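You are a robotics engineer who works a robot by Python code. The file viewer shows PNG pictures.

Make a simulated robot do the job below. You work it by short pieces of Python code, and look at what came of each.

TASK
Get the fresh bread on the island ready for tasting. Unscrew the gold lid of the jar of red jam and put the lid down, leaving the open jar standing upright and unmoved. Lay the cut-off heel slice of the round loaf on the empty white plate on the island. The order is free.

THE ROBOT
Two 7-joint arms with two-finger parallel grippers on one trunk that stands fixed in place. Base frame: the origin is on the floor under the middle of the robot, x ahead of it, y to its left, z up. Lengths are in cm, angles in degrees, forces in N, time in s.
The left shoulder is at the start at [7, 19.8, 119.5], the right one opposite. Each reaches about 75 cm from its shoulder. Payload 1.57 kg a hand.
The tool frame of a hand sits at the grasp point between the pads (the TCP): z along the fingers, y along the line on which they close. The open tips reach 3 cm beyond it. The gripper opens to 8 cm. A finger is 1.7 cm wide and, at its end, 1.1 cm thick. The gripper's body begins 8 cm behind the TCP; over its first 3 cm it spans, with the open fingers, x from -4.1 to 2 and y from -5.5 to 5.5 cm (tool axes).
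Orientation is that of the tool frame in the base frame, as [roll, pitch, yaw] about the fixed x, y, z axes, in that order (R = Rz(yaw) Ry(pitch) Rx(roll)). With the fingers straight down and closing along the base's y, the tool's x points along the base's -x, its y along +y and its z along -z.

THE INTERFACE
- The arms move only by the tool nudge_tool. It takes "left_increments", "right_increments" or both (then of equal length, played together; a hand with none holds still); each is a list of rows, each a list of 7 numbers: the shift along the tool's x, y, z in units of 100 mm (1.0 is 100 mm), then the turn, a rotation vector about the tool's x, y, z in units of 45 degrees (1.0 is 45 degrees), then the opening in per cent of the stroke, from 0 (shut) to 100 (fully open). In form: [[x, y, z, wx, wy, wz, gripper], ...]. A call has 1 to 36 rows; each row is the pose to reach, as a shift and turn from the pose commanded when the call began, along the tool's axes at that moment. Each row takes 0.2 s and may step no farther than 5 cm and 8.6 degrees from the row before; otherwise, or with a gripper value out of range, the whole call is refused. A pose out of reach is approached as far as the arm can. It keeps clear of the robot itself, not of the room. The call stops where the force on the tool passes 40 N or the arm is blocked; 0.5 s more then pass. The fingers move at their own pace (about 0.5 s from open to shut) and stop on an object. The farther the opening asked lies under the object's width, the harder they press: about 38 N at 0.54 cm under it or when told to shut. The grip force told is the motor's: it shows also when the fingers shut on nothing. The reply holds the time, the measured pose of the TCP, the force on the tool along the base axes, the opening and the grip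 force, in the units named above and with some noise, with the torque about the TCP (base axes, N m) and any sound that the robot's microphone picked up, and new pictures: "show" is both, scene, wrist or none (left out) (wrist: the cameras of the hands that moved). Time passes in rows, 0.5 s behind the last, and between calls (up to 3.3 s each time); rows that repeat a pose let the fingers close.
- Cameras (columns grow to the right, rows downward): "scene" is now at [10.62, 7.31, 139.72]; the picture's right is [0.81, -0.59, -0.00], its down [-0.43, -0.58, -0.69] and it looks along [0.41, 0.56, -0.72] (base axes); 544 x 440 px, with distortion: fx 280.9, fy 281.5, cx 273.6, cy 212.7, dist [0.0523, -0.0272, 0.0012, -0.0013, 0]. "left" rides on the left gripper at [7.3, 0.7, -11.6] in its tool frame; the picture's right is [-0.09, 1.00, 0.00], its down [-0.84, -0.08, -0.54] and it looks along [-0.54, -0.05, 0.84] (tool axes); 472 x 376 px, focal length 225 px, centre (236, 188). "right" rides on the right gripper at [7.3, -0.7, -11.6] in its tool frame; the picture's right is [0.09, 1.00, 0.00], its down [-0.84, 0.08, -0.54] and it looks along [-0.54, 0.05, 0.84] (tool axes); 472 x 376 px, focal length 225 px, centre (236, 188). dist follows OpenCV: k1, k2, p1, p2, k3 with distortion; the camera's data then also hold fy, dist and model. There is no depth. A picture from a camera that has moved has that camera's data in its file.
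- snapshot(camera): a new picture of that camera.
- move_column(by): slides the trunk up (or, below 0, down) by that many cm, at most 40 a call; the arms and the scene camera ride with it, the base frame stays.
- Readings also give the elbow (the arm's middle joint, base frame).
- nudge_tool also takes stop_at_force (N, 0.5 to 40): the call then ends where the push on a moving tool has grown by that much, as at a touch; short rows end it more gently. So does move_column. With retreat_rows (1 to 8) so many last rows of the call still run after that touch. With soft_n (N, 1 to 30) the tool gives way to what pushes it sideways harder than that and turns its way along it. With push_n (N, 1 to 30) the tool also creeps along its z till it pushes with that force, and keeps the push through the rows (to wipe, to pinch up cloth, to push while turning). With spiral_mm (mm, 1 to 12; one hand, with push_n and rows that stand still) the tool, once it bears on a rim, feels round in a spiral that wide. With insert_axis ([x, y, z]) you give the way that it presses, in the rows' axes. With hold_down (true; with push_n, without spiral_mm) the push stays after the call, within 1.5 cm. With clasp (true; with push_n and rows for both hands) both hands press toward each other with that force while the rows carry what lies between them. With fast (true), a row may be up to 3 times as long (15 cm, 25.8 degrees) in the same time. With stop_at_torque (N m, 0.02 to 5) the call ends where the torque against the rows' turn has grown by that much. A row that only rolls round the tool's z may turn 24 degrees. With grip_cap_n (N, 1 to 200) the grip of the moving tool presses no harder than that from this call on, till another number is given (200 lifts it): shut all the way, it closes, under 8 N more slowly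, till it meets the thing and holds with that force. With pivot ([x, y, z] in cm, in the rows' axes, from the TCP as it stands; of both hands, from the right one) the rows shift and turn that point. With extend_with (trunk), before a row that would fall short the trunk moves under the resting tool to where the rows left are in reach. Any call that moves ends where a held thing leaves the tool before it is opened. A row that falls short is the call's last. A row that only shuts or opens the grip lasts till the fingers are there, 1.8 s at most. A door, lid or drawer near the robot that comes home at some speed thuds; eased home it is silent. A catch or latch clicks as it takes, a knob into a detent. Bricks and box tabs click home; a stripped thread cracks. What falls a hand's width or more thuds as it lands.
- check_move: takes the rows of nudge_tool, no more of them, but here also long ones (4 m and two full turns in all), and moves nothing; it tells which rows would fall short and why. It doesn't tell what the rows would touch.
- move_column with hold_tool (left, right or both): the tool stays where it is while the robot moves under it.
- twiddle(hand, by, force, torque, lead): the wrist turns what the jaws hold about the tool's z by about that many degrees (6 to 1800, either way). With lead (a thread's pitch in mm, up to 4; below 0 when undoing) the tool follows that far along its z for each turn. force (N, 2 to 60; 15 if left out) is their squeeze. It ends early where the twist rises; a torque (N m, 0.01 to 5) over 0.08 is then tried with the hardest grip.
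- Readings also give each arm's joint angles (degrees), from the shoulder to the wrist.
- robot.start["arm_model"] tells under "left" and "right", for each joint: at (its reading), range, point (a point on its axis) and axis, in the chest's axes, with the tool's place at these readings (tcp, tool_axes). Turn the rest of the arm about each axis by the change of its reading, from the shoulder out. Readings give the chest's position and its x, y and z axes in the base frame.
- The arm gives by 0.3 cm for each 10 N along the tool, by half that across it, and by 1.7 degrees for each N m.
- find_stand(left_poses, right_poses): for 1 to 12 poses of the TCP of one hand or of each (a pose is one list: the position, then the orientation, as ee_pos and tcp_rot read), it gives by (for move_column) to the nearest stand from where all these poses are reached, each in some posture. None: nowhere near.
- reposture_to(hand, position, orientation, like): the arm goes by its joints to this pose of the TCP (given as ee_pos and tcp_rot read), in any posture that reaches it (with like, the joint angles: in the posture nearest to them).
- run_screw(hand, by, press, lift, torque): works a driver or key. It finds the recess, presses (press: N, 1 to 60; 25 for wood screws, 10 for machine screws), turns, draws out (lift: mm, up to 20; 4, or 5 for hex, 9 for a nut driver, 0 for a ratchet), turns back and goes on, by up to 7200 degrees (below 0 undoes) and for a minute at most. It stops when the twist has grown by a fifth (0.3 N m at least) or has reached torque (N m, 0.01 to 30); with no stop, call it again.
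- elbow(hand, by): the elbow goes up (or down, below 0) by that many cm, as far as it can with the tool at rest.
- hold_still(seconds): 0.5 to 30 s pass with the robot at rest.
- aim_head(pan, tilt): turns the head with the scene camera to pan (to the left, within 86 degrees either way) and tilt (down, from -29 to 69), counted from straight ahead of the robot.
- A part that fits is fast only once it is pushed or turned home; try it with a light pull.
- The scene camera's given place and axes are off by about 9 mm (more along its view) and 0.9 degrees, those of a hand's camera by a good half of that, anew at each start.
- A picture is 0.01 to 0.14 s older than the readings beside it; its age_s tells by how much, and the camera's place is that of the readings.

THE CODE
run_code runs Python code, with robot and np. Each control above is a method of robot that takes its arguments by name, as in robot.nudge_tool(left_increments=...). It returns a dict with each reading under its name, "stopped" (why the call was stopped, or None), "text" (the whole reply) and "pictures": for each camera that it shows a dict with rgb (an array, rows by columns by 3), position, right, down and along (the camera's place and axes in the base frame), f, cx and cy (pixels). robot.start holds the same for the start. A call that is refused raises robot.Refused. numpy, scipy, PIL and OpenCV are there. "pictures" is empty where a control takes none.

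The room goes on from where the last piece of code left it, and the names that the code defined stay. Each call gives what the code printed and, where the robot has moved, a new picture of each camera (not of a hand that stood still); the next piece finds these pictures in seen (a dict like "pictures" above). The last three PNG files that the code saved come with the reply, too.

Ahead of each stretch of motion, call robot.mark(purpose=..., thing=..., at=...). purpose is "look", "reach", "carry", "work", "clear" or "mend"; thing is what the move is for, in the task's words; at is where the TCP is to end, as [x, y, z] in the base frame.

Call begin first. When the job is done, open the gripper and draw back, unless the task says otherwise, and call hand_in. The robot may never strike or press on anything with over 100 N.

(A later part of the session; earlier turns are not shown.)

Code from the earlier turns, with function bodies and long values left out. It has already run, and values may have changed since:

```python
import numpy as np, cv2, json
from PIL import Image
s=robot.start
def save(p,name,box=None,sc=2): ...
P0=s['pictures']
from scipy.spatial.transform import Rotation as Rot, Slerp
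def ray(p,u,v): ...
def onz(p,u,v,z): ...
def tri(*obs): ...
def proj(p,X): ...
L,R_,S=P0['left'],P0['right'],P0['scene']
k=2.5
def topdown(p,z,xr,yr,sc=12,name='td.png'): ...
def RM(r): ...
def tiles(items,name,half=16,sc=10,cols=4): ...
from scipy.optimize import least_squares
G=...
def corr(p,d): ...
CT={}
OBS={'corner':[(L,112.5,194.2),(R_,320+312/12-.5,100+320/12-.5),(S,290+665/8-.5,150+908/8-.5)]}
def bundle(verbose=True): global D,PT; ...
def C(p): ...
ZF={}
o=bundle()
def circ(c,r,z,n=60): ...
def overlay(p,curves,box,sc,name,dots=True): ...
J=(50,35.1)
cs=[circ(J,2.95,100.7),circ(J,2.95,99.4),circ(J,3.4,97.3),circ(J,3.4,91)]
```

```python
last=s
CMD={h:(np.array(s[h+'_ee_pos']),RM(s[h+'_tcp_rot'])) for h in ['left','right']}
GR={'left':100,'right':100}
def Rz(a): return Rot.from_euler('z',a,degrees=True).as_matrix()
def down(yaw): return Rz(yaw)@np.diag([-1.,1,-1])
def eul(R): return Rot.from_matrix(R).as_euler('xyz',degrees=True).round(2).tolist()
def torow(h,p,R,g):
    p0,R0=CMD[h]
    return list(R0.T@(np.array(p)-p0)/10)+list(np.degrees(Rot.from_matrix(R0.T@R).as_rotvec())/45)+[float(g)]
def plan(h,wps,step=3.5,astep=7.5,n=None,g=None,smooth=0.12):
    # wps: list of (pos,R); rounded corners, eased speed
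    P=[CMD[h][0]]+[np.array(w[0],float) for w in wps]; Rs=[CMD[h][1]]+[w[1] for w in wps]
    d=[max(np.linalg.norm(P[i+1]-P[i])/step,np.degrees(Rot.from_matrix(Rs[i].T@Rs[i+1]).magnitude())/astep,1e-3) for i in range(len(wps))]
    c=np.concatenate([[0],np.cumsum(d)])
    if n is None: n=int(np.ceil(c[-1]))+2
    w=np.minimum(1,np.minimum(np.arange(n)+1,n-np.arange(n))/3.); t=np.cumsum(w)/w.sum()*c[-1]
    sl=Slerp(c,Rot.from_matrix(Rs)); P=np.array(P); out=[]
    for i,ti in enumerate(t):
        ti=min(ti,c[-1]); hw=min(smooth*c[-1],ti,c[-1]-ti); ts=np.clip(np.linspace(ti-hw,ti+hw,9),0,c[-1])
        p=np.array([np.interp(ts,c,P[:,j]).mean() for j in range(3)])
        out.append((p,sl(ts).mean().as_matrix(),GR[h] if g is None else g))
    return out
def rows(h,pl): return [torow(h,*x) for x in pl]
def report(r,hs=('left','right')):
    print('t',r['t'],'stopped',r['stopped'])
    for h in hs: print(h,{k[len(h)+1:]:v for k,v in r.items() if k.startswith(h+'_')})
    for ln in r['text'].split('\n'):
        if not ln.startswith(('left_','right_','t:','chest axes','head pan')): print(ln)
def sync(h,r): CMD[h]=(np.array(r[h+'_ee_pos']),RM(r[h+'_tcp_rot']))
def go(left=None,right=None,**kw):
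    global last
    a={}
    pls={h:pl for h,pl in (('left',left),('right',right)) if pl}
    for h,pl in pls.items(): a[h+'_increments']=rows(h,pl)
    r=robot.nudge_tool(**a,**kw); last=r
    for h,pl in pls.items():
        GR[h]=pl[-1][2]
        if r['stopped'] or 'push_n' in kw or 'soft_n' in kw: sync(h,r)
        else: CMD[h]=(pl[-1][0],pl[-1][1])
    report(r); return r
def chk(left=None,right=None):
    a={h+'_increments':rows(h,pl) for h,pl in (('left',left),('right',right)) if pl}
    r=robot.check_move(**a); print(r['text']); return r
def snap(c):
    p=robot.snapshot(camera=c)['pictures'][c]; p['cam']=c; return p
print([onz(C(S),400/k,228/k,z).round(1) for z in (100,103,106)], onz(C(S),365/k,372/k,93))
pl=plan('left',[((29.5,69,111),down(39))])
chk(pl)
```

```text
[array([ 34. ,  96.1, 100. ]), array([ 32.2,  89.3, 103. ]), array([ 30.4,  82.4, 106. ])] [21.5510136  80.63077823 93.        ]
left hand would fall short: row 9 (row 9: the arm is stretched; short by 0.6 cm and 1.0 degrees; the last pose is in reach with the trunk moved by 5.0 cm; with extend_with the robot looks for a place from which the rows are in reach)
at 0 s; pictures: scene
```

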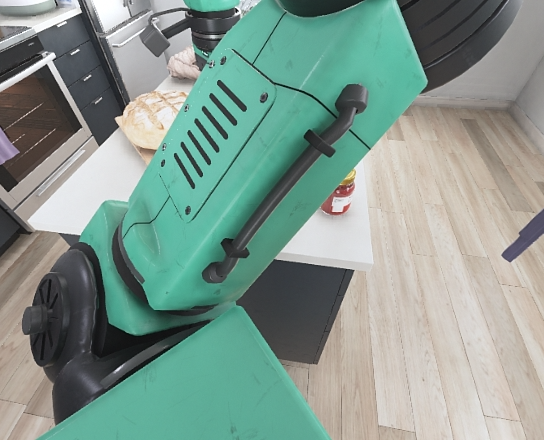

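```python
def lean(yaw,l): return down(yaw)@Rot.from_euler('y',-l,degrees=True).as_matrix()
pl=plan('left',[((28,67.8,108.5),lean(39,12))])
r=robot.check_move(left_increments=rows('left',pl)); print(r['text'])
if 'short' not in r['text']:
    robot.mark(purpose='reach',thing='heel slice',at=[28,67.8,108.5])
    r=go(pl)
    L1=snap('left');S1=snap('scene'); save(L1,'l.png',sc=2.5); save(S1,'s.png',sc=2.5)
```

```text
every row is in reach
t 2.8 stopped None
left {'ee_pos': [28.13, 67.57, 108.5], 'tcp_rot': [179.9, 12.1, -141.1], 'wrist_force': [0.0, 0.2, -0.1], 'torque': [0.03, 0.0, 0.01], 'gripper_width': 8.02, 'grip_force': 0.0, 'joint angles': [127.6, 30.9, 91.0, 75.5, 64.5, 74.0, 113.6], 'elbow': [22.74, 35.07, 131.62]}
right {'ee_pos': [42.11, 0.71, 115.79], 'tcp_rot': [-179.9, -0.1, 179.9], 'wrist_force': [0.5, -0.7, 0.1], 'torque': [-0.02, 0.0, 0.01], 'gripper_width': 8.0, 'grip_force': 0.0, 'joint angles': [109.2, 16.2, -83.3, 71.7, -75.7, 106.9, -121.3], 'elbow': [30.24, -24.2, 128.04]}
left joints allow a turn about the tool's z of: [310.0, -60.0]
trunk travel left (down, up): [-76.9, 17.1]
chest position: [0.3, 0.1, 119.55]
at 3 s; pictures: scene, left, l.png, s.png
```

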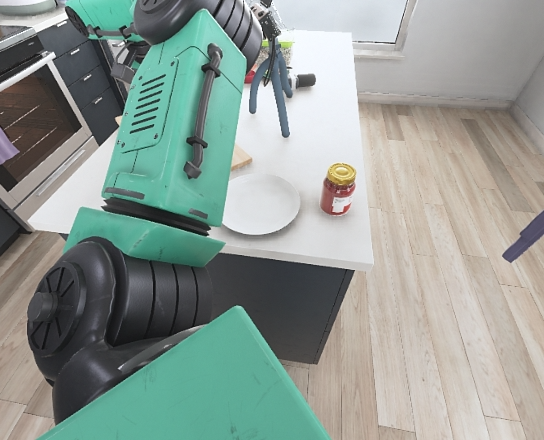

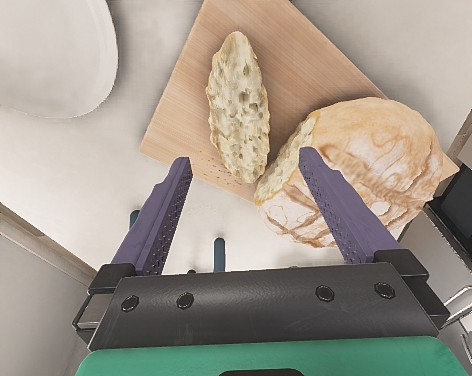

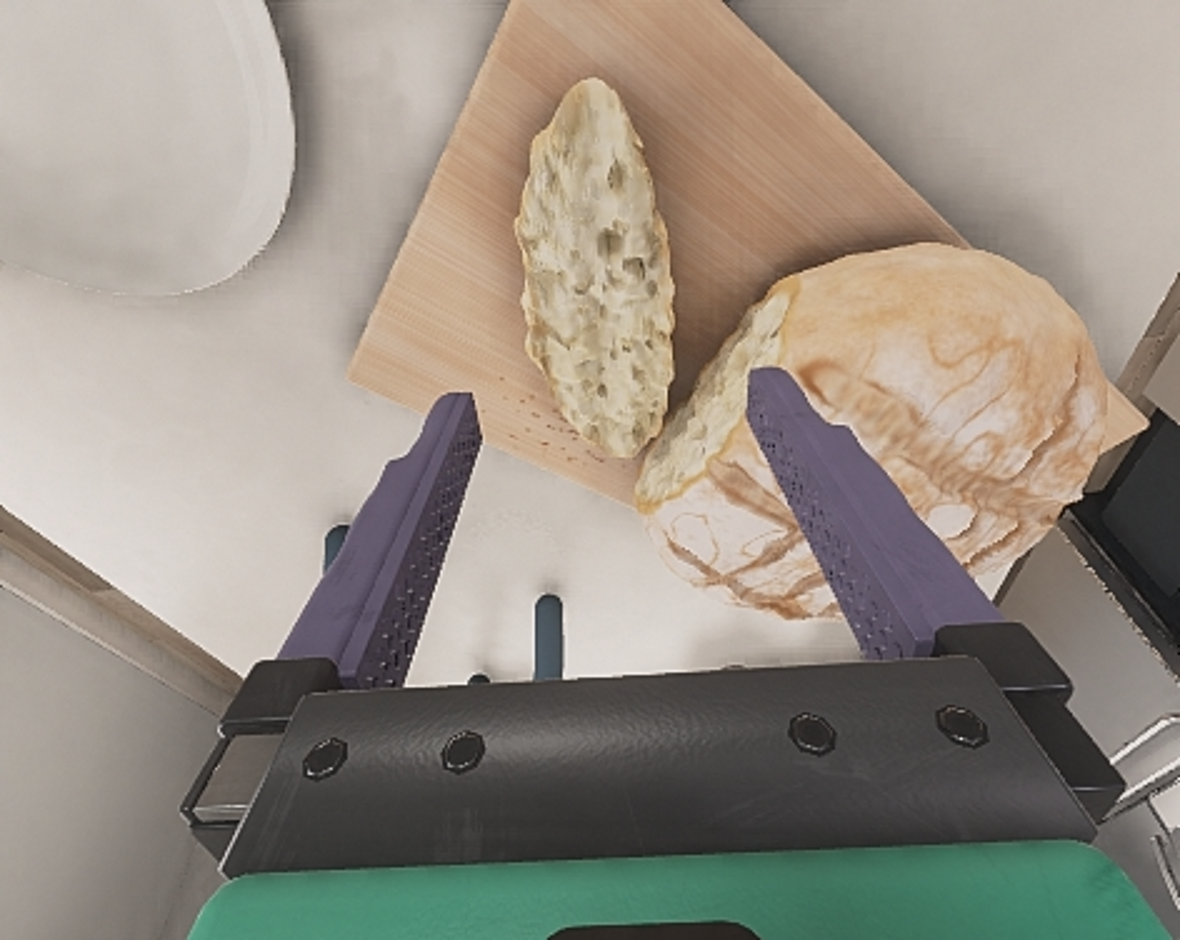

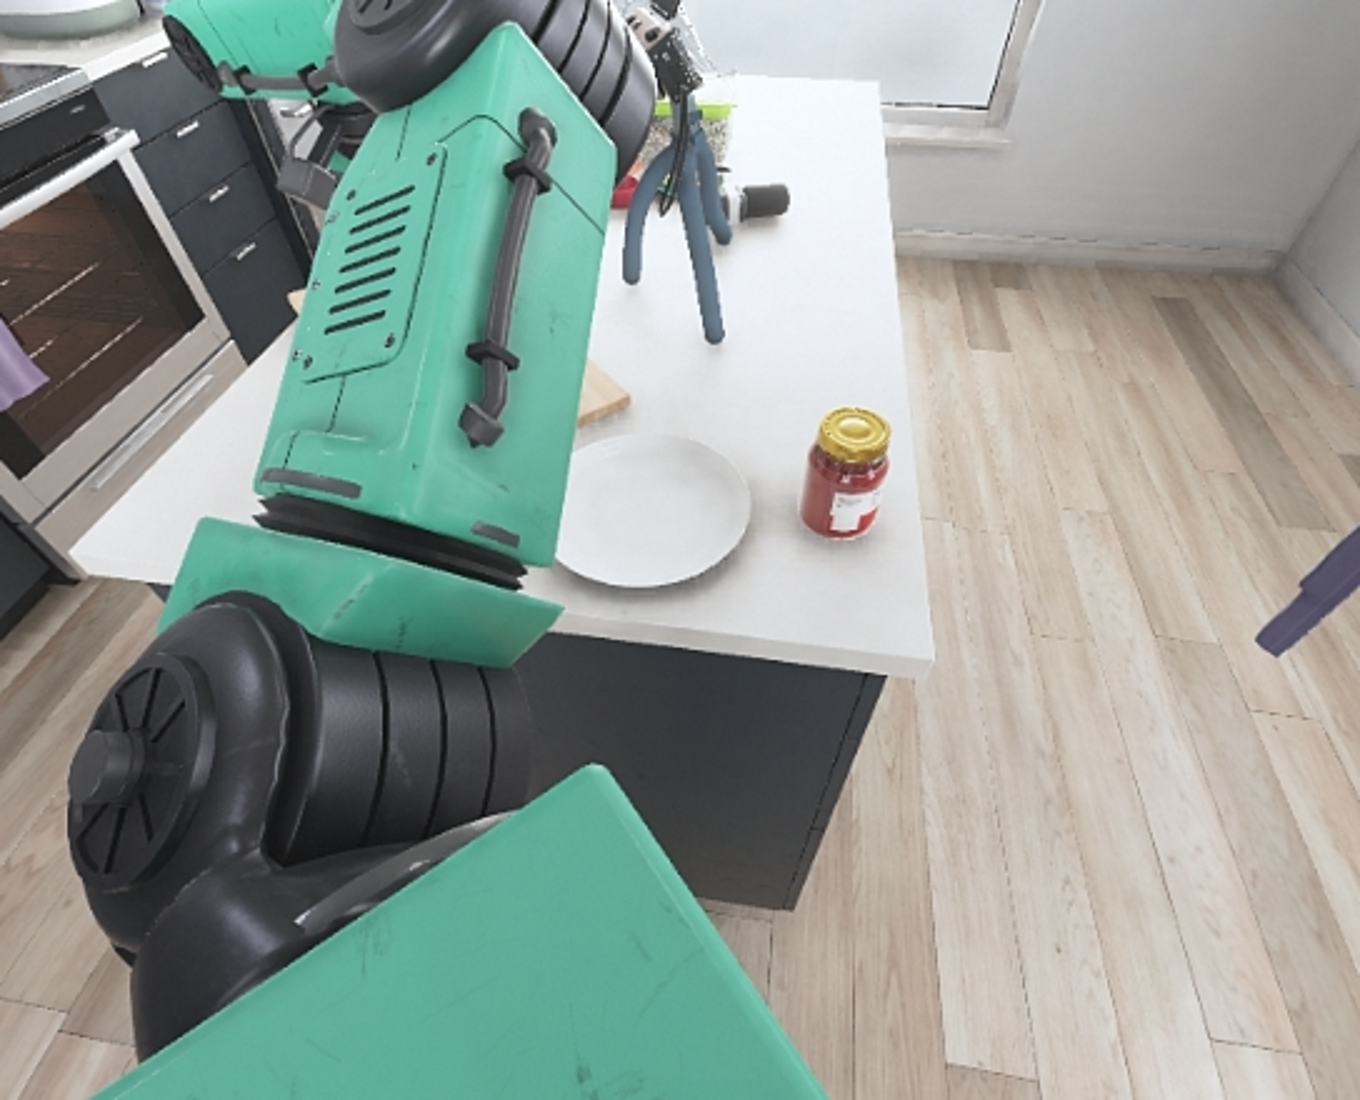

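```python
def rect(p,z,xr,yr,sc):
    xs=np.arange(xr[1],xr[0],-1/sc); ys=np.arange(yr[1],yr[0],-1/sc)
    Y,X=np.meshgrid(ys,xs)
    uv=proj(p,np.stack([X.ravel(),Y.ravel(),np.full(X.size,z)],1)).reshape(*X.shape,2).astype(np.float32)
    return cv2.remap(p['rgb'],uv[...,0],uv[...,1],cv2.INTER_CUBIC)
def match(pa,pb,x,y,z,h=1.3,srch=2.5,sc=20):
    a=rect(C(pa),z,(x-h,x+h),(y-h,y+h),sc); b=rect(C(pb),z,(x-h-srch,x+h+srch),(y-h-srch,y+h+srch),sc)
    m=cv2.matchTemplate(b,a,cv2.TM_CCOEFF_NORMED); _,mx,_,loc=cv2.minMaxLoc(m)
    xb=x+srch-loc[1]/sc; yb=y+srch-loc[0]/sc
    ua=proj(C(pa),np.array([x,y,z]))[0]; ub=proj(C(pb),np.array([xb,yb,z]))[0]
    return mx,(pa,*ua),(pb,*ub)
for i,(x,y,z) in enumerate([(28,68,95),(28,70,95),(30,68.5,95),(30,66,95),(26,66.5,95),(32,69,95),(32,72,95),(34.5,72,95),(36,73.5,95),(34,74.5,95),(40,72,92.3),(39.5,70,92.3),(40.5,75.5,92.3)]):
    mx,a,b=match(L,L1,x,y,z); print(i,round(mx,2),tri((C(L),*a[1:]),(C(L1),*b[1:])))
    if mx>.7: OBS['b%d'%i]=[a,b]
tiles([(L1,139,151),(S1,252,159),(L1,459,169),(S1,116,118),(S1,342,171),(L1,219,241),(L,430,227),(S1,253,110)],'t.png')
```

```text
0 0.84 (array([28.02, 67.84, 95.28]), [0.08, 0.08])
1 0.78 (array([28.02, 69.81, 95.31]), [0.08, 0.08])
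2 0.74 (array([30.  , 68.3 , 95.35]), [0.1, 0.1])
3 0.56 (array([30.1 , 66.06, 94.99]), [0.1, 0.1])
4 0.8 (array([26.03, 66.39, 95.2 ]), [0.06, 0.06])
5 0.73 (array([31.97, 68.79, 95.37]), [0.09, 0.09])
6 0.79 (array([31.94, 71.67, 95.49]), [0.11, 0.11])
7 0.84 (array([34.49, 71.88, 95.25]), [0.1, 0.1])
8 0.79 (array([36.03, 73.48, 95.12]), [0.09, 0.09])
9 0.86 (array([33.92, 74.17, 95.46]), [0.11, 0.11])
10 0.86 (array([40.02, 71.97, 92.45]), [0.1, 0.1])
11 0.95 (array([39.54, 70.  , 92.42]), [0.11, 0.11])
12 0.72 (array([40.48, 75.41, 92.51]), [0.1, 0.1])
at 3 s; pictures: t.png
```

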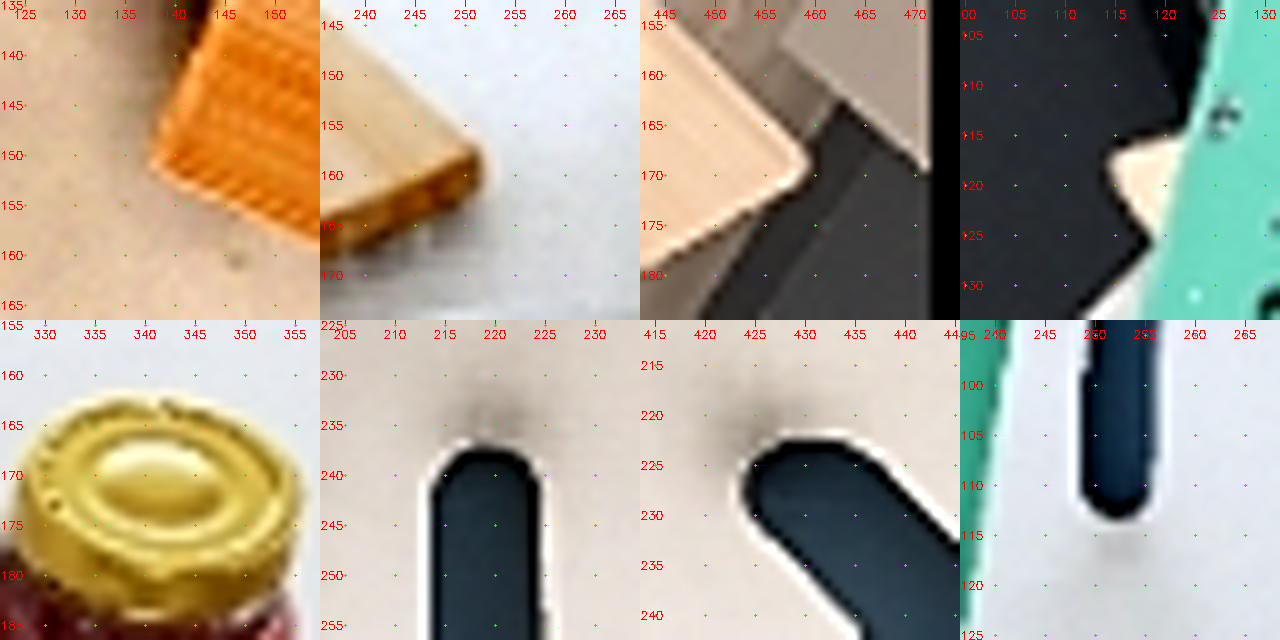

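```python
OBS['lid']=[(L,150+322/8-.5,170+628/8-.5),(S1,341.5,170.6)]
OBS['bc1']=[(L1,138.5,151),(S1,251.3,157.5)]
OBS['bc2']=[(L1,459.5,169.5),(S1,114.3,117.5)]
OBS['tri']=[(L1,219,242.3),(L,430.5,227.8),(S1,252.2,110.3)]
o=bundle()
def slice_view(p,z,name,c=(30.5,69.7),yaw=39,sc=35,hl=11,hw=9):
    a=np.array([np.cos(np.radians(yaw)),np.sin(np.radians(yaw))]);b=np.array([-a[1],a[0]])
    W,Ln=np.meshgrid(np.arange(hw,-hw,-1/sc),np.arange(hl,-hl,-1/sc))
    pts=np.stack([c[0]+Ln*a[0]+W*b[0],c[1]+Ln*a[1]+W*b[1],np.full(W.shape,z)],-1).reshape(-1,3)
    uv=proj(C(p),pts).reshape(*W.shape,2).astype(np.float32)
    im=cv2.remap(p['rgb'],uv[...,0],uv[...,1],cv2.INTER_CUBIC)
    for l in range(-hl,hl+1):
        for w in range(-hw,hw+1): cv2.circle(im,(int((hw-w)*sc),int((hl-l)*sc)),2 if w%4==0 else 1,(0,0,255),-1)
        cv2.putText(im,str(l),(0,int((hl-l)*sc)),0,.4,(255,0,0),1)
    for w in range(-hw,hw+1): cv2.putText(im,str(w),(int((hw-w)*sc),12),0,.4,(255,0,0),1)
    if name: Image.fromarray(im).save(name)
    return im
Image.fromarray(np.hstack([slice_view(L,95.3,None),slice_view(L1,95.3,None)])).save('t.png')
```

```text
{'left': array([-0.67,  0.28, -0.55, -0.16,  0.26, -0.01]), 'right': array([ 0.12, -0.29,  0.64, -0.02,  0.2 ,  0.19]), 'scene': array([ 0.29,  1.  , -0.42, -1.21,  0.4 ,  0.33])} [ 0.78  2.91  2.03  3.23  1.77 -8.85  3.82 -8.05] cost 17.003104028631835
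corner [44.7  19.13 90.57] [0.16 0.12 0.23] [[0.0, -0.3], [0.3, 0.3], [0.3, 0.2]]
lab0 [46.66 33.1  92.53] [0.27 0.42 0.48] [[0.0, -0.0], [-0.0, -0.0]]
lab1 [48.56 31.75 92.47] [0.3  0.41 0.49] [[0.0, -0.1], [-0.0, -0.1]]
lab2 [46.43 33.34 97.19] [0.25 0.41 0.4 ] [[0.0, -0.2], [-0.1, -0.1]]
lab3 [48.69 31.84 94.02] [0.29 0.41 0.47] [[-0.0, 0.3], [0.1, 0.2]]
lid [ 49.61  35.27 101.35] [0.3  0.14 0.29] [[0.0, 0.2], [-0.2, 0.3]]
foot [44.72 22.75  9.31] [0.77 0.79 4.32] [[-0.1, -0.1], [-0.0, -0.1]]
b0 [28.07 67.9  95.37] [0.13 0.16 0.33] [[0.1, 0.2], [0.0, -0.2]]
b1 [28.07 69.87 95.39] [0.14 0.19 0.35] [[0.1, 0.2], [0.0, -0.1]]
b2 [30.06 68.36 95.42] [0.15 0.17 0.33] [[0.1, 0.3], [0.1, -0.3]]
b4 [26.07 66.43 95.3 ] [0.11 0.13 0.32] [[0.0, 0.0], [0.0, -0.0]]
b5 [32.04 68.85 95.42] [0.18 0.18 0.34] [[0.1, 0.2], [0.0, -0.2]]
b6 [32.03 71.76 95.53] [0.19 0.23 0.36] [[0.2, 0.4], [0.0, -0.3]]
b7 [34.6  71.97 95.27] [0.22 0.24 0.36] [[0.1, 0.3], [0.0, -0.3]]
b8 [36.15 73.58 95.13] [0.25 0.27 0.38] [[0.1, 0.2], [0.0, -0.2]]
b9 [34.04 74.29 95.46] [0.23 0.28 0.38] [[0.2, 0.3], [0.0, -0.3]]
b10 [40.16 72.07 92.45] [0.31 0.26 0.42] [[0.1, 0.2], [0.0, -0.3]]
b11 [39.67 70.08 92.44] [0.29 0.22 0.41] [[0.1, 0.3], [0.0, -0.3]]
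b12 [40.65 75.55 92.49] [0.33 0.33 0.45] [[0.1, 0.2], [-0.0, -0.3]]
bc1 [43.34 61.08 92.26] [0.28 0.12 0.32] [[0.0, -0.0], [0.0, -0.0]]
bc2 [ 19.68 103.9   92.54] [0.15 2.76 1.69] [[-0.0, -0.0], [-0.1, -0.0]]
tri [58.51 83.2  91.85] [0.53 0.46 0.44] [[-0.2, -0.3], [0.3, 0.2], [0.1, 0.0]]
at 3 s; pictures: t.png
```

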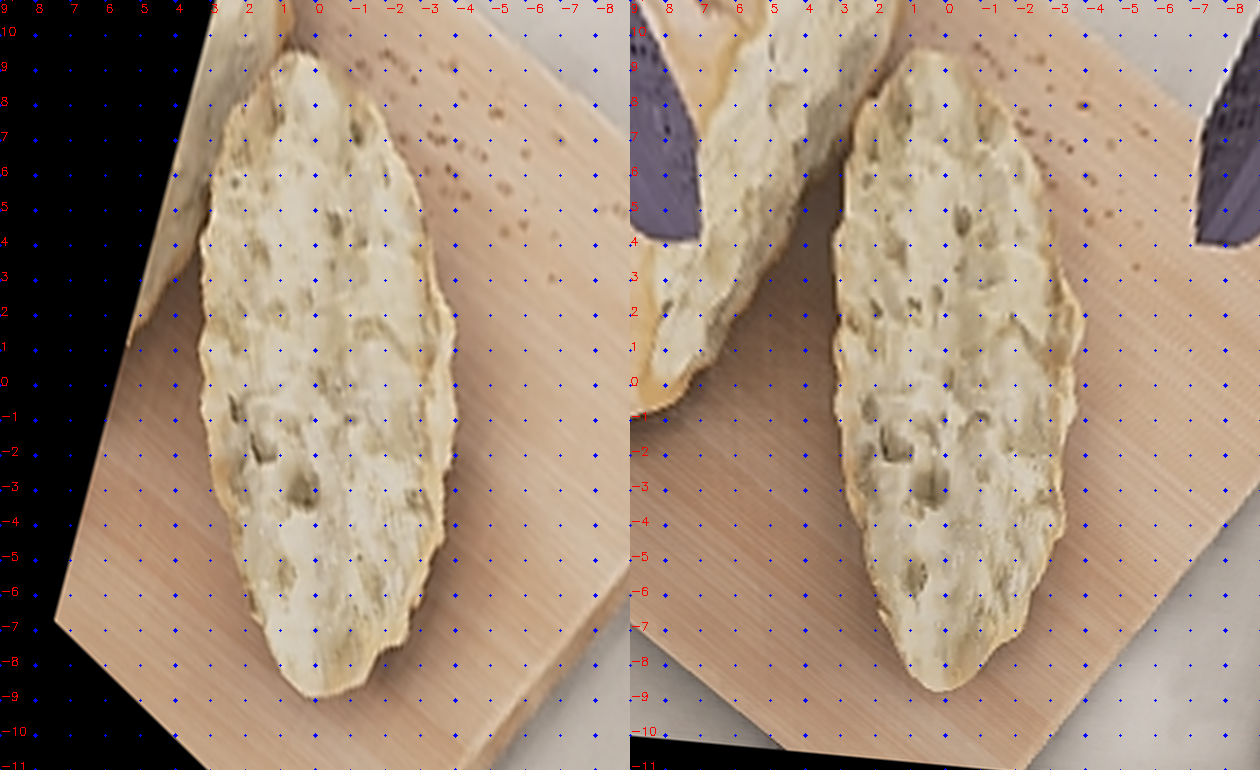

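```python
a39=np.array([np.cos(np.radians(39)),np.sin(np.radians(39)),0]);b39=np.array([-a39[1],a39[0],0])
Rg=lean(41,12)
gp=np.array([30.5,69.7,96.1])-0.4*a39-0.33*b39
pre=gp-3.4*Rg[:,2]
pl=plan('left',[(pre,Rg)],step=2.5)
r=robot.check_move(left_increments=rows('left',pl+[(gp,Rg,100)])); print(r['text'])
if 'short' not in r['text']:
    robot.mark(purpose='reach',thing='heel slice',at=gp.round(1).tolist())
    r=go(pl); print(pre,gp)
    L2=snap('left')
    def fing(p,R,w=4,zs=(3,)): return np.array([p+R@[x,sg*(w+y),z] for sg in(-1,1) for x in np.linspace(-.85,.85,6) for y in (0,1.1) for z in zs])
    pm=np.array(r['left_ee_pos']);Rm=RM(r['left_tcp_rot'])
    overlay(L2,[fing(pm,Rm),fing(pm+1.4*Rm[:,2],Rm)],(100,0,400,300),3,'l.png')
```

```text
every row is in reach
t 4.4 stopped None
left {'ee_pos': [29.79, 68.79, 99.45], 'tcp_rot': [180.0, 11.8, -139.3], 'wrist_force': [-0.2, 0.5, 0.1], 'torque': [0.04, -0.01, 0.01], 'gripper_width': 8.02, 'grip_force': 0.0, 'joint angles': [117.9, 36.8, 103.4, 72.6, 69.4, 64.3, 115.3], 'elbow': [23.35, 37.21, 127.62]}
right {'ee_pos': [42.12, 0.71, 115.79], 'tcp_rot': [-179.9, -0.1, 179.9], 'wrist_force': [-0.1, 0.8, 1.0], 'torque': [0.05, 0.0, 0.03], 'gripper_width': 8.0, 'grip_force': 0.2, 'joint angles': [109.2, 16.3, -83.2, 71.8, -75.7, 106.9, -121.2], 'elbow': [30.24, -24.2, 128.04]}
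left joints allow a turn about the tool's z of: [320.0, -50.0]
trunk travel left (down, up): [-76.9, 17.1]
chest position: [0.31, 0.11, 119.55]
[29.86331333 68.72804571 99.42570184] [30.39681734 69.19181368 96.1       ]
at 4 s; pictures: scene, left, l.png
```

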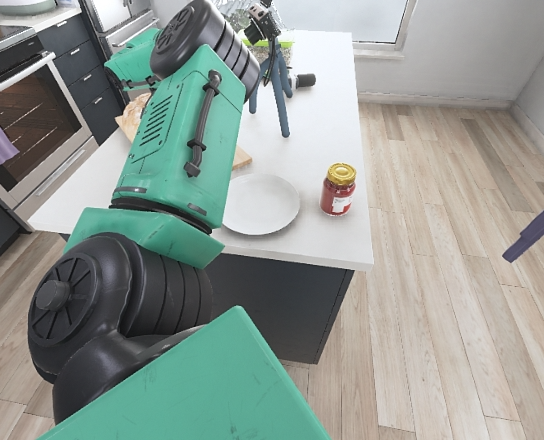

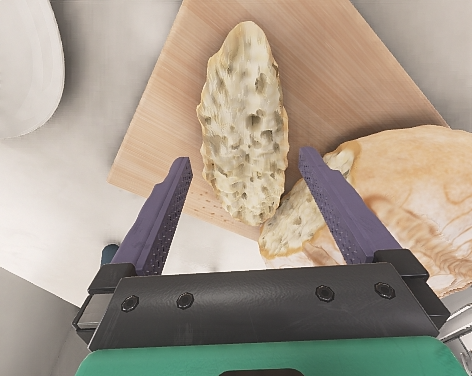

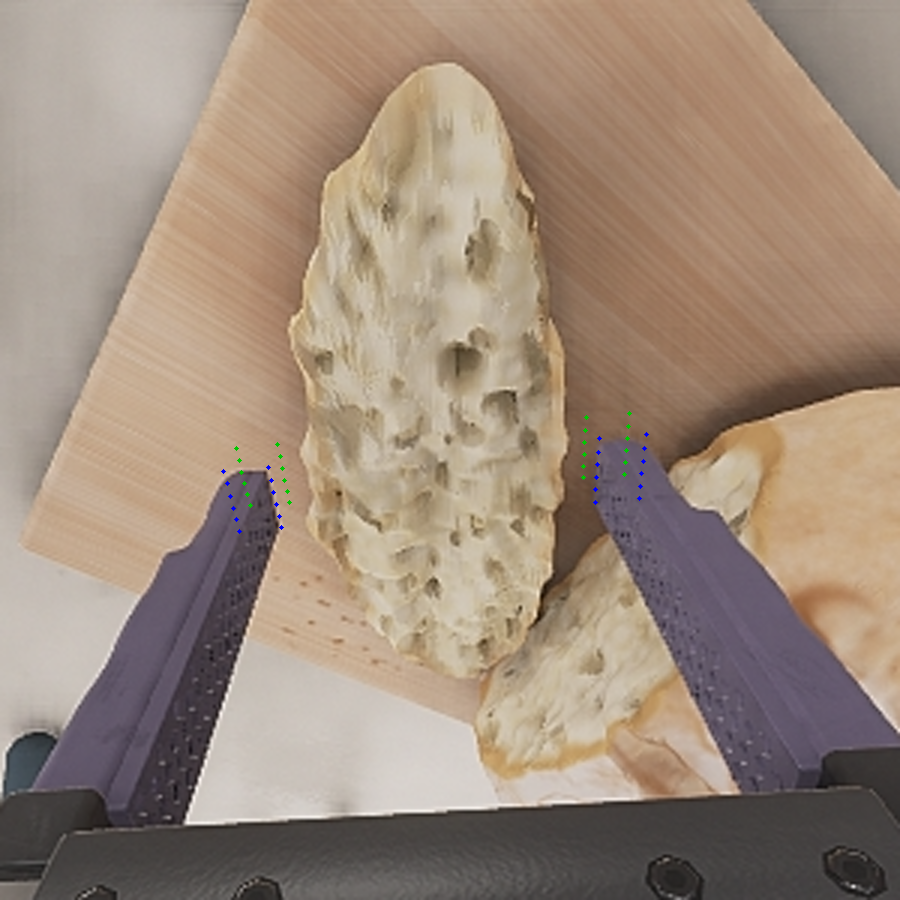

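```python
r=go(plan('left',[(gp,Rg)],n=4),stop_at_force=6)
if not r['stopped']:
    r=go([(gp,Rg,0)],grip_cap_n=12)
L3=snap('left'); save(L3,'l.png',sc=2)
```

```text
t 6.1 stopped None
left {'ee_pos': [30.43, 69.02, 96.06], 'tcp_rot': [-179.9, 11.8, -138.9], 'wrist_force': [0.3, 0.0, 0.2], 'torque': [-0.02, -0.03, 0.01], 'gripper_width': 8.02, 'grip_force': 0.0, 'joint angles': [114.4, 40.1, 109.3, 69.2, 69.2, 60.3, 116.9], 'elbow': [23.39, 38.02, 125.77]}
right {'ee_pos': [42.12, 0.72, 115.79], 'tcp_rot': [-179.9, -0.1, 179.9], 'wrist_force': [-0.1, 0.0, 0.4], 'torque': [-0.01, 0.0, -0.01], 'gripper_width': 8.0, 'grip_force': 0.1, 'joint angles': [109.1, 16.3, -83.3, 71.8, -75.8, 106.9, -121.2], 'elbow': [30.24, -24.2, 128.04]}
left joints allow a turn about the tool's z of: [330.0, -50.0]
trunk travel left (down, up): [-76.9, 17.1]
chest position: [0.31, 0.12, 119.59]
t 11.6 stopped None
left {'ee_pos': [30.41, 69.07, 96.24], 'tcp_rot': [180.0, 11.8, -138.9], 'wrist_force': [-0.3, 0.9, 0.9], 'mean force': [-0.09, 0.15, 0.74], 'torque': [0.0, 0.0, -0.02], 'gripper_width': 1.82, 'grip_force': 6.4, 'joint angles': [114.3, 40.1, 109.1, 69.0, 69.2, 60.4, 117.1], 'elbow': [23.39, 38.02, 125.77]}
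right {'ee_pos': [42.1, 0.69, 115.8], 'tcp_rot': [-179.9, -0.1, 179.9], 'wrist_force': [1.0, -1.0, -0.2], 'mean force': [-0.04, -0.05, 0.0], 'torque': [0.01, 0.01, -0.01], 'gripper_width': 8.0, 'grip_force': 0.1, 'joint angles': [109.1, 16.2, -83.3, 71.8, -75.8, 106.9, -121.2], 'elbow': [30.24, -24.2, 128.04]}
left joints allow a turn about the tool's z of: [330.0, -50.0]
trunk travel left (down, up): [-76.9, 17.1]
chest position: [0.29, 0.08, 119.59]
at 12 s; pictures: scene, left, l.png
```

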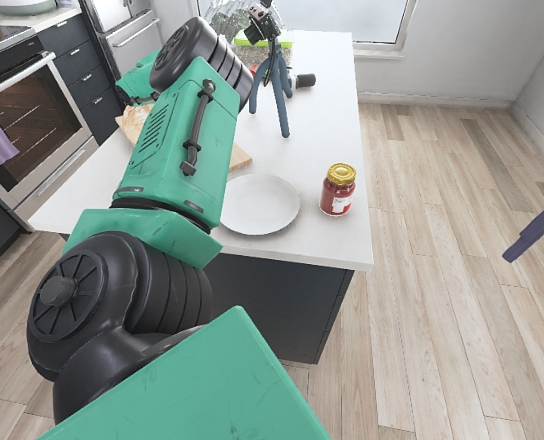

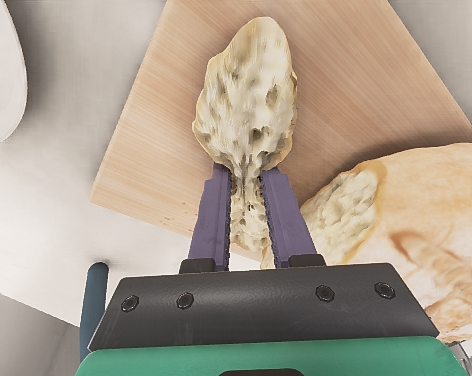

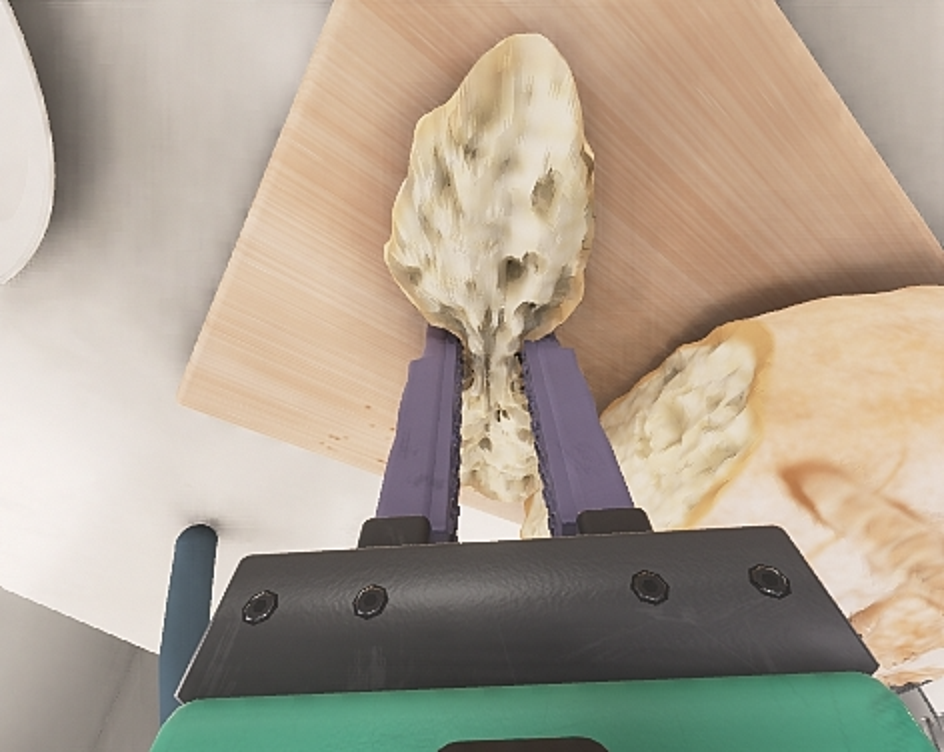

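```python
robot.mark(purpose='mend',thing='heel slice',at=gp.round(1).tolist())
r=go([(gp,Rg,g) for g in (35,48,62)])
L4=snap('left'); save(L4,'l.png',sc=2)
```

```text
t 13.7 stopped None
left {'ee_pos': [30.38, 69.11, 96.09], 'tcp_rot': [-179.8, 12.0, -138.8], 'wrist_force': [0.0, -0.1, 0.5], 'mean force': [-0.18, 0.13, 0.68], 'torque': [0.01, -0.02, 0.01], 'gripper_width': 5.02, 'grip_force': 0.1, 'joint angles': [114.4, 40.3, 109.3, 69.0, 69.4, 60.4, 116.8], 'elbow': [23.23, 37.87, 126.08]}
right {'ee_pos': [42.11, 0.69, 115.79], 'tcp_rot': [-179.9, -0.1, 179.9], 'wrist_force': [0.6, 0.0, 0.7], 'mean force': [0.08, -0.07, 0.04], 'torque': [0.0, -0.03, -0.02], 'gripper_width': 8.0, 'grip_force': 0.1, 'joint angles': [109.1, 16.3, -83.3, 71.8, -75.8, 106.9, -121.2], 'elbow': [30.24, -24.2, 128.04]}
left joints allow a turn about the tool's z of: [330.0, -50.0]
trunk travel left (down, up): [-76.9, 17.1]
chest position: [0.31, 0.09, 119.59]
at 14 s; pictures: scene, left, l.png
```

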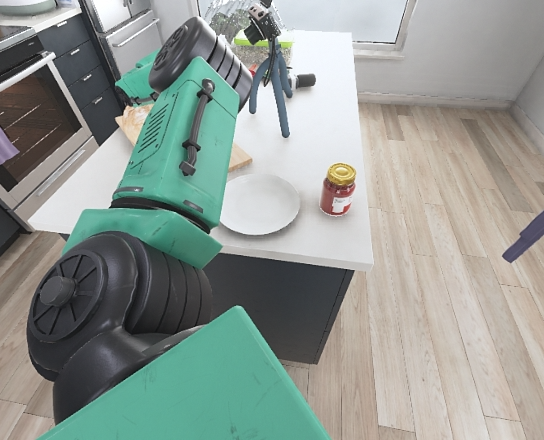

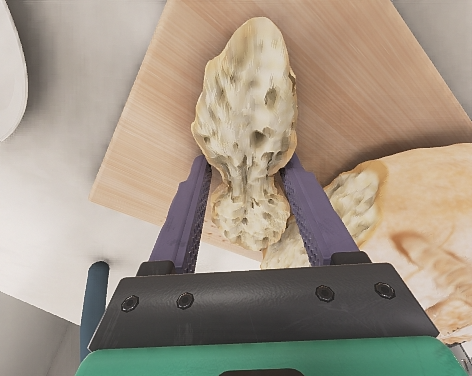

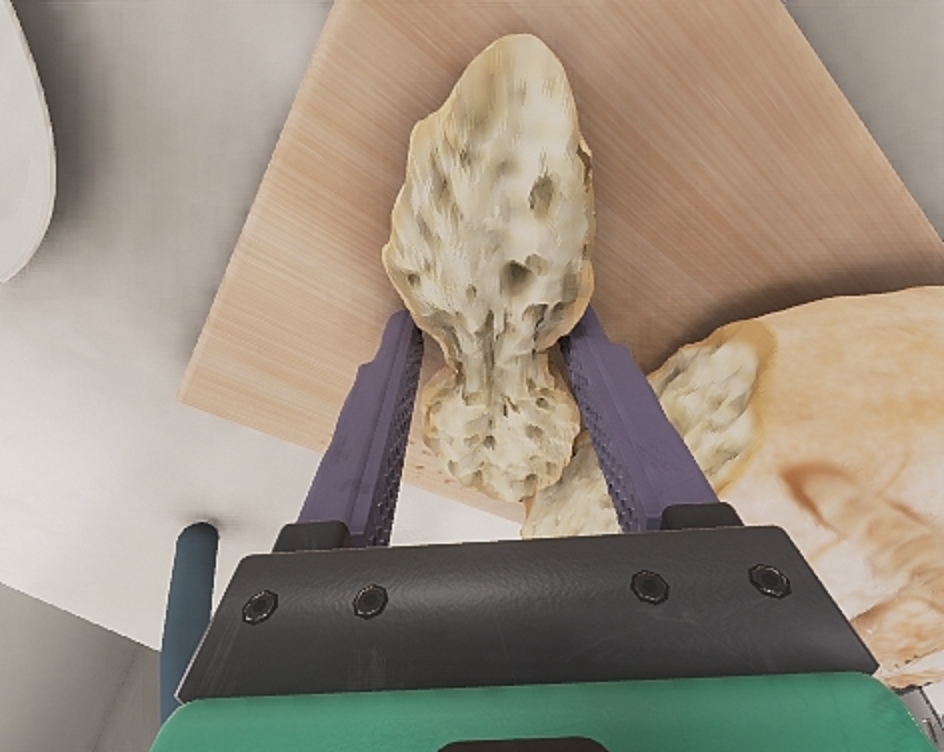

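```python
r=robot.hold_still(seconds=4); report(r,['left'])
L5=snap('left')
Image.fromarray(np.hstack([cv2.resize(p['rgb'][0:280,170:330],None,fx=3,fy=3,interpolation=cv2.INTER_CUBIC) for p in (L3,L4,L5)])).save('l.png')
```

```text
t 17.7 stopped None
left {'ee_pos': [30.36, 69.12, 96.07], 'tcp_rot': [-179.8, 12.0, -138.8], 'wrist_force': [0.6, 0.7, 0.1], 'mean force': [-0.01, -0.15, 0.04], 'torque': [-0.02, 0.0, 0.06], 'gripper_width': 5.02, 'grip_force': 0.1, 'joint angles': [114.4, 40.3, 109.3, 69.0, 69.4, 60.4, 116.8], 'elbow': [23.23, 37.87, 126.08]}
trunk travel left (down, up): [-76.9, 17.1]
chest position: [0.31, 0.1, 119.59]
at 18 s; pictures: scene, l.png
```

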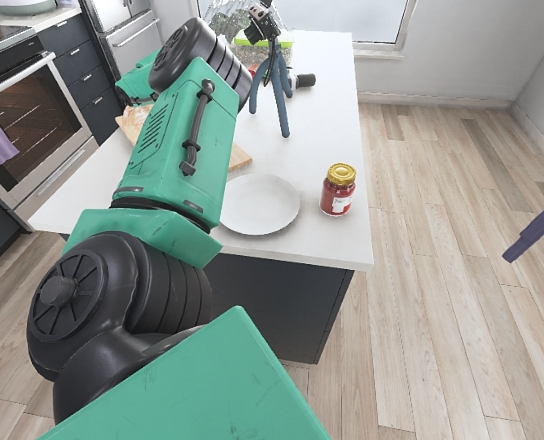

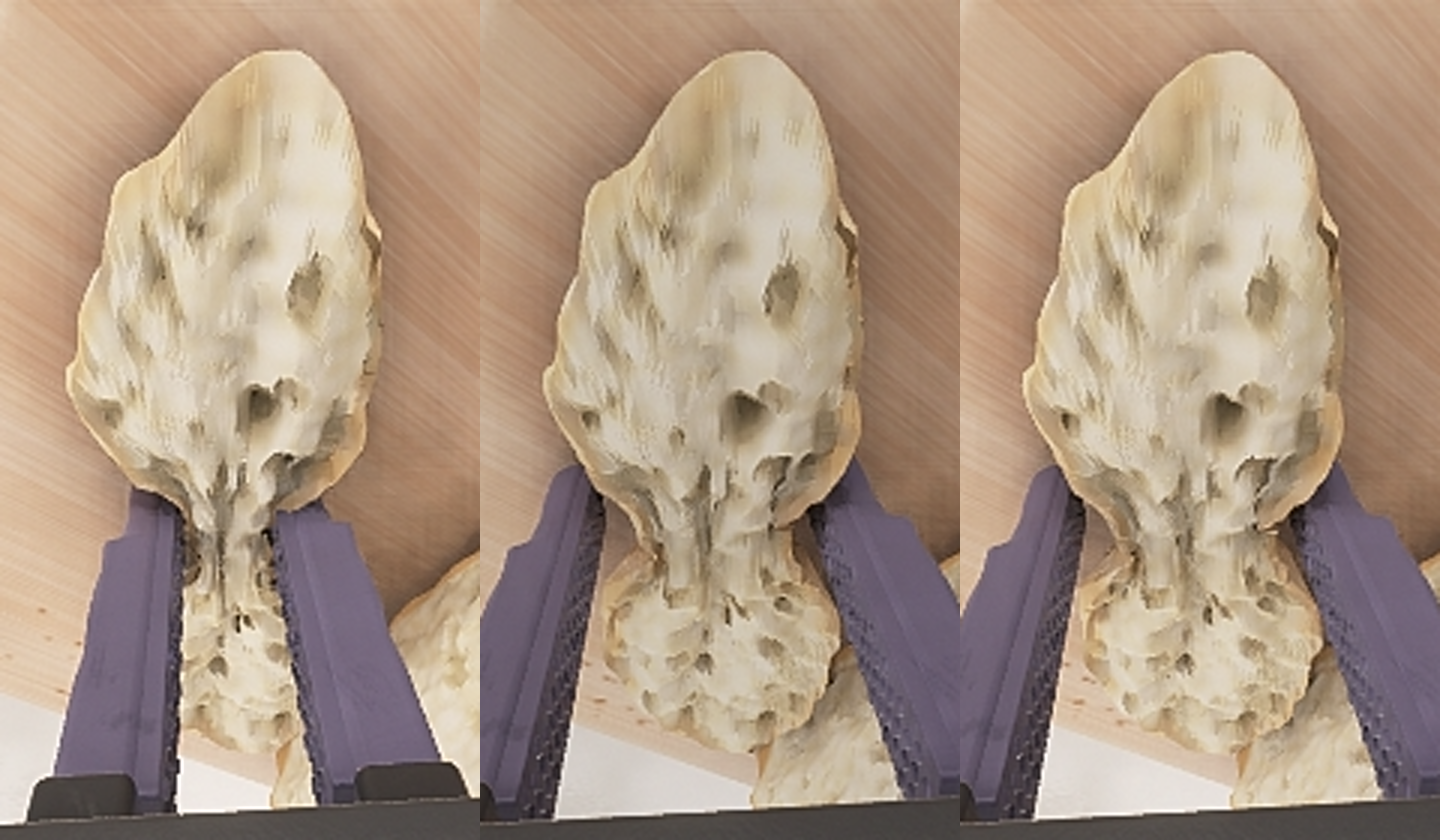

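```python
pp=[(L,460,320),(L,778,320),(L,620,163),(L,620,477),(S1,751,505),(S1,640,587),(S1,650,433),(L1,296,140),(L1,150,295)]
o=least_squares(lambda x:[np.linalg.norm(onz(C(p),u/k-.5,v/k-.5,x[2])[:2]-x[:2])-x[3] for p,u,v in pp],[35,46,92.5,10]); print('plate',o.x,o.fun.round(2)); PL=o.x
robot.mark(purpose='reach',thing='heel slice',at=gp.round(1).tolist())
r=go([(gp,Rg,29)])
up=gp+np.array([0,-0.8,5])
robot.mark(purpose='carry',thing='heel slice',at=[34.4,45.7,95])
r=go(plan('left',[(up,Rg)],n=5))
L6=snap('left'); save(L6,'l.png',sc=2)
```

```text
plate [34.85143109 46.01171716 92.73288725 10.02687984] [-0.04 -0.14  0.07  0.    0.05 -0.03  0.05  0.08 -0.03]
t 20.4 stopped stopped in row 1 (left hand): the held thing left the tool; the commanded pose is now the measured one
left {'ee_pos': [30.33, 69.12, 96.1], 'tcp_rot': [179.9, 11.9, -138.9], 'wrist_force': [0.2, 0.2, 0.4], 'mean force': [-0.35, 0.29, 0.49], 'torque': [0.03, 0.02, 0.01], 'gripper_width': 2.33, 'grip_force': 4.2, 'joint angles': [114.4, 40.2, 109.2, 69.1, 69.4, 60.4, 116.8], 'elbow': [23.23, 37.87, 126.08]}
right {'ee_pos': [42.1, 0.69, 115.79], 'tcp_rot': [-179.9, -0.1, 179.9], 'wrist_force': [-0.5, 0.0, 0.1], 'mean force': [-0.08, 0.05, 0.01], 'torque': [-0.03, 0.0, -0.01], 'gripper_width': 8.0, 'grip_force': 0.1, 'joint angles': [109.1, 16.2, -83.3, 71.8, -75.8, 106.9, -121.2], 'elbow': [30.24, -24.2, 128.04]}
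left joints allow a turn about the tool's z of: [330.0, -50.0]
trunk travel left (down, up): [-76.9, 17.1]
chest position: [0.29, 0.09, 119.59]
stopped in row 1 (left hand): the held thing left the tool; the commanded pose is now the measured one
t 21.8 stopped None
left {'ee_pos': [30.37, 68.35, 101.17], 'tcp_rot': [-180.0, 11.9, -138.9], 'wrist_force': [0.1, 0.0, -0.4], 'torque': [0.03, -0.01, 0.0], 'gripper_width': 2.29, 'grip_force': 3.4, 'joint angles': [119.7, 35.3, 102.0, 72.5, 67.8, 65.6, 117.5], 'elbow': [23.72, 36.29, 128.27]}
right {'ee_pos': [42.11, 0.72, 115.79], 'tcp_rot': [-179.9, -0.1, 179.9], 'wrist_force': [-0.2, -0.1, -0.1], 'torque': [0.0, 0.01, -0.03], 'gripper_width': 8.0, 'grip_force': 0.1, 'joint angles': [109.2, 16.2, -83.3, 71.8, -75.8, 106.9, -121.2], 'elbow': [30.24, -24.2, 128.04]}
left joints allow a turn about the tool's z of: [320.0, -50.0]
trunk travel left (down, up): [-76.9, 17.1]
chest position: [0.31, 0.11, 119.59]
at 22 s; pictures: scene, left, l.png
```

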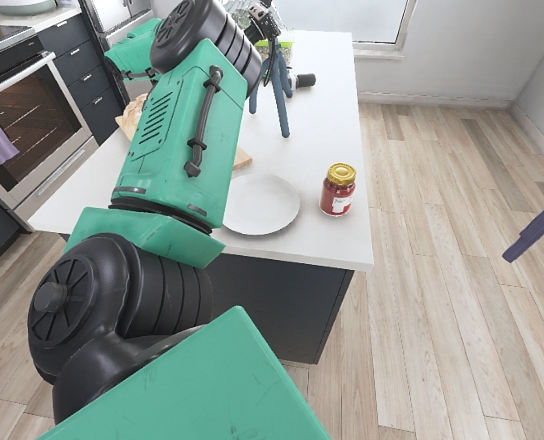

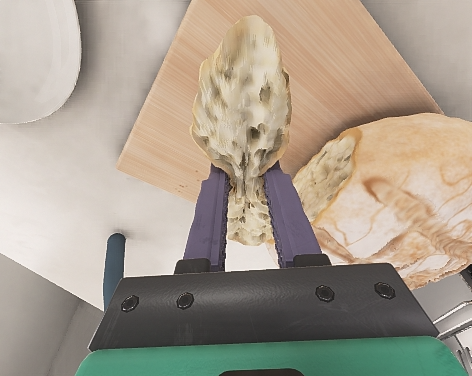

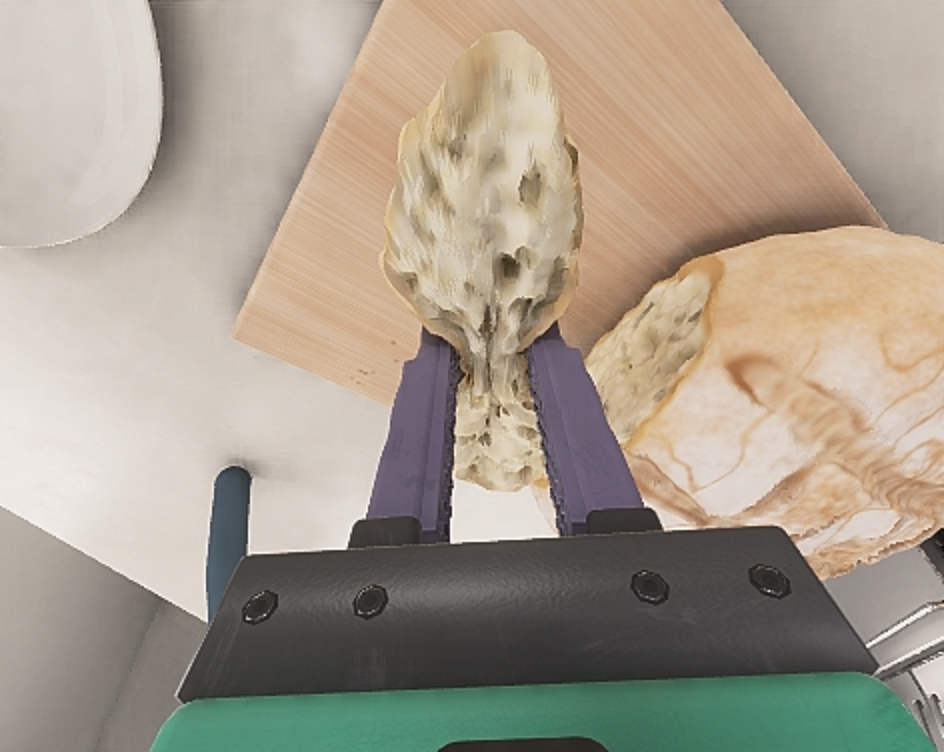

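```python
a41=Rz(41)[:,0]
pp_=np.array([PL[0],PL[1],97.0])-0.7*a41
pl=plan('left',[(pp_+[-0.5,2,4],Rg),(pp_,Rg)],step=2.6)
r=robot.check_move(left_increments=rows('left',pl)); print(r['text'])
if 'short' not in r['text']:
    r=go(pl)
    L7=snap('left');S7=snap('scene'); overlay(L7,[circ(PL,PL[3],PL[2])],(0,0,472,376),2,'l.png')
```

```text
every row is in reach
t 24.5 stopped None
left {'ee_pos': [34.32, 45.43, 97.1], 'tcp_rot': [179.9, 11.9, -138.9], 'wrist_force': [-0.3, -0.3, 0.0], 'torque': [0.02, 0.03, 0.01], 'gripper_width': 2.28, 'grip_force': 3.6, 'joint angles': [130.1, -9.1, 122.3, 129.8, 83.1, 44.0, 110.1], 'elbow': [27.19, 18.57, 134.76]}
right {'ee_pos': [42.13, 0.71, 115.79], 'tcp_rot': [-179.9, -0.1, 179.9], 'wrist_force': [-0.8, -0.9, -0.2], 'torque': [-0.02, 0.04, -0.03], 'gripper_width': 8.0, 'grip_force': 0.0, 'joint angles': [109.3, 16.0, -83.2, 71.5, -75.7, 107.0, -121.2], 'elbow': [30.41, -23.92, 127.96]}
left joints allow a turn about the tool's z of: [360.0, -60.0]
trunk travel left (down, up): [-76.9, 17.1]
chest position: [0.26, 0.11, 119.48]
at 25 s; pictures: scene, left, l.png
```

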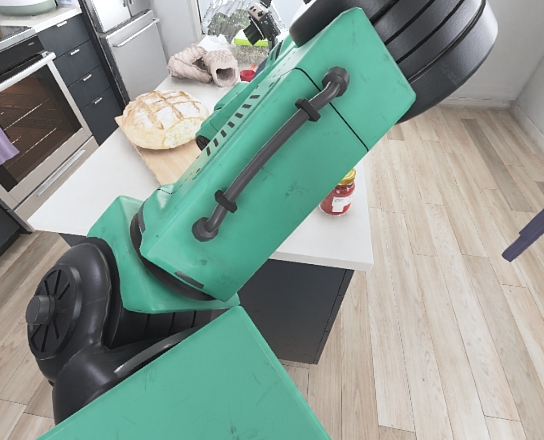

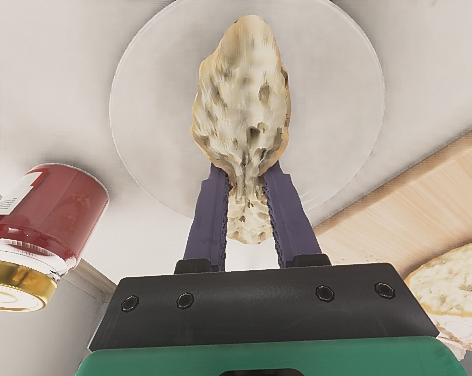

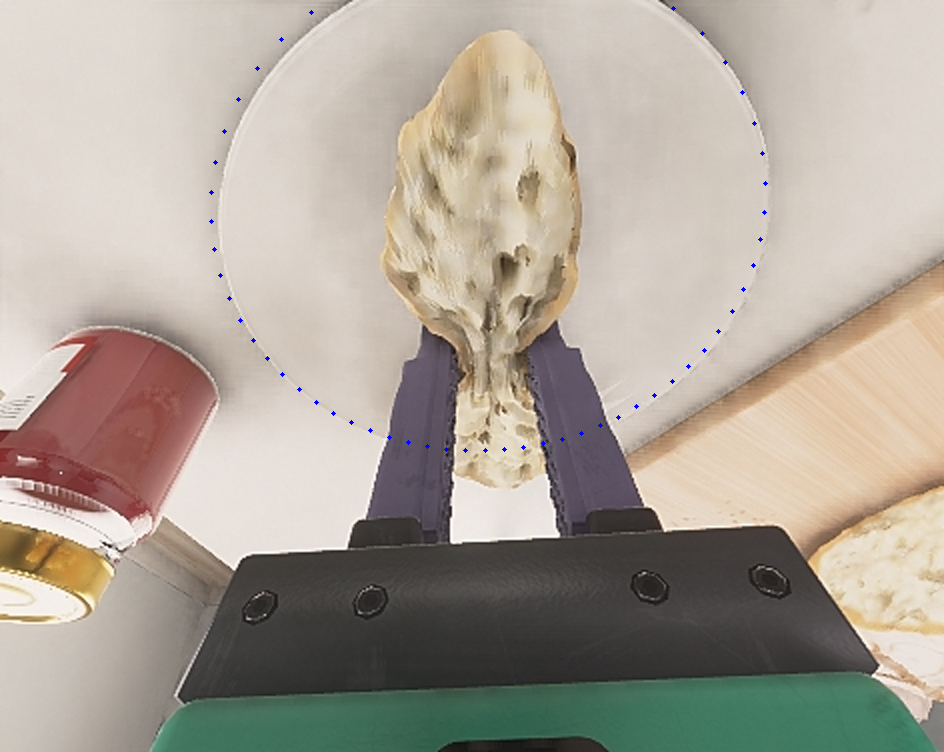

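```python
pd=pp_+[0,0.15,0]; pd[2]=94.7
robot.mark(purpose='carry',thing='heel slice',at=pd.round(1).tolist())
r=go(plan('left',[(pd,Rg)],n=6),stop_at_force=2)
L8=snap('left'); save(L8,'l.png')
```

```text
t 26.4 stopped None
left {'ee_pos': [34.27, 45.63, 94.94], 'tcp_rot': [179.9, 12.0, -138.9], 'wrist_force': [0.1, -0.4, 2.4], 'torque': [0.0, 0.01, -0.01], 'gripper_width': 2.29, 'grip_force': 3.0, 'joint angles': [127.9, -6.7, 125.4, 129.1, 88.2, 41.5, 106.6], 'elbow': [27.55, 19.59, 133.71]}
right {'ee_pos': [42.1, 0.66, 115.79], 'tcp_rot': [-179.9, -0.1, 179.9], 'wrist_force': [-1.1, 1.0, 1.0], 'torque': [0.0, -0.02, 0.01], 'gripper_width': 8.0, 'grip_force': 0.1, 'joint angles': [109.3, 16.0, -83.2, 71.5, -75.7, 107.0, -121.2], 'elbow': [30.41, -23.92, 127.96]}
left joints allow a turn about the tool's z of: [280.0, -60.0]
trunk travel left (down, up): [-76.9, 17.1]
chest position: [0.23, 0.07, 119.49]
at 26 s; pictures: scene, left, l.png
```

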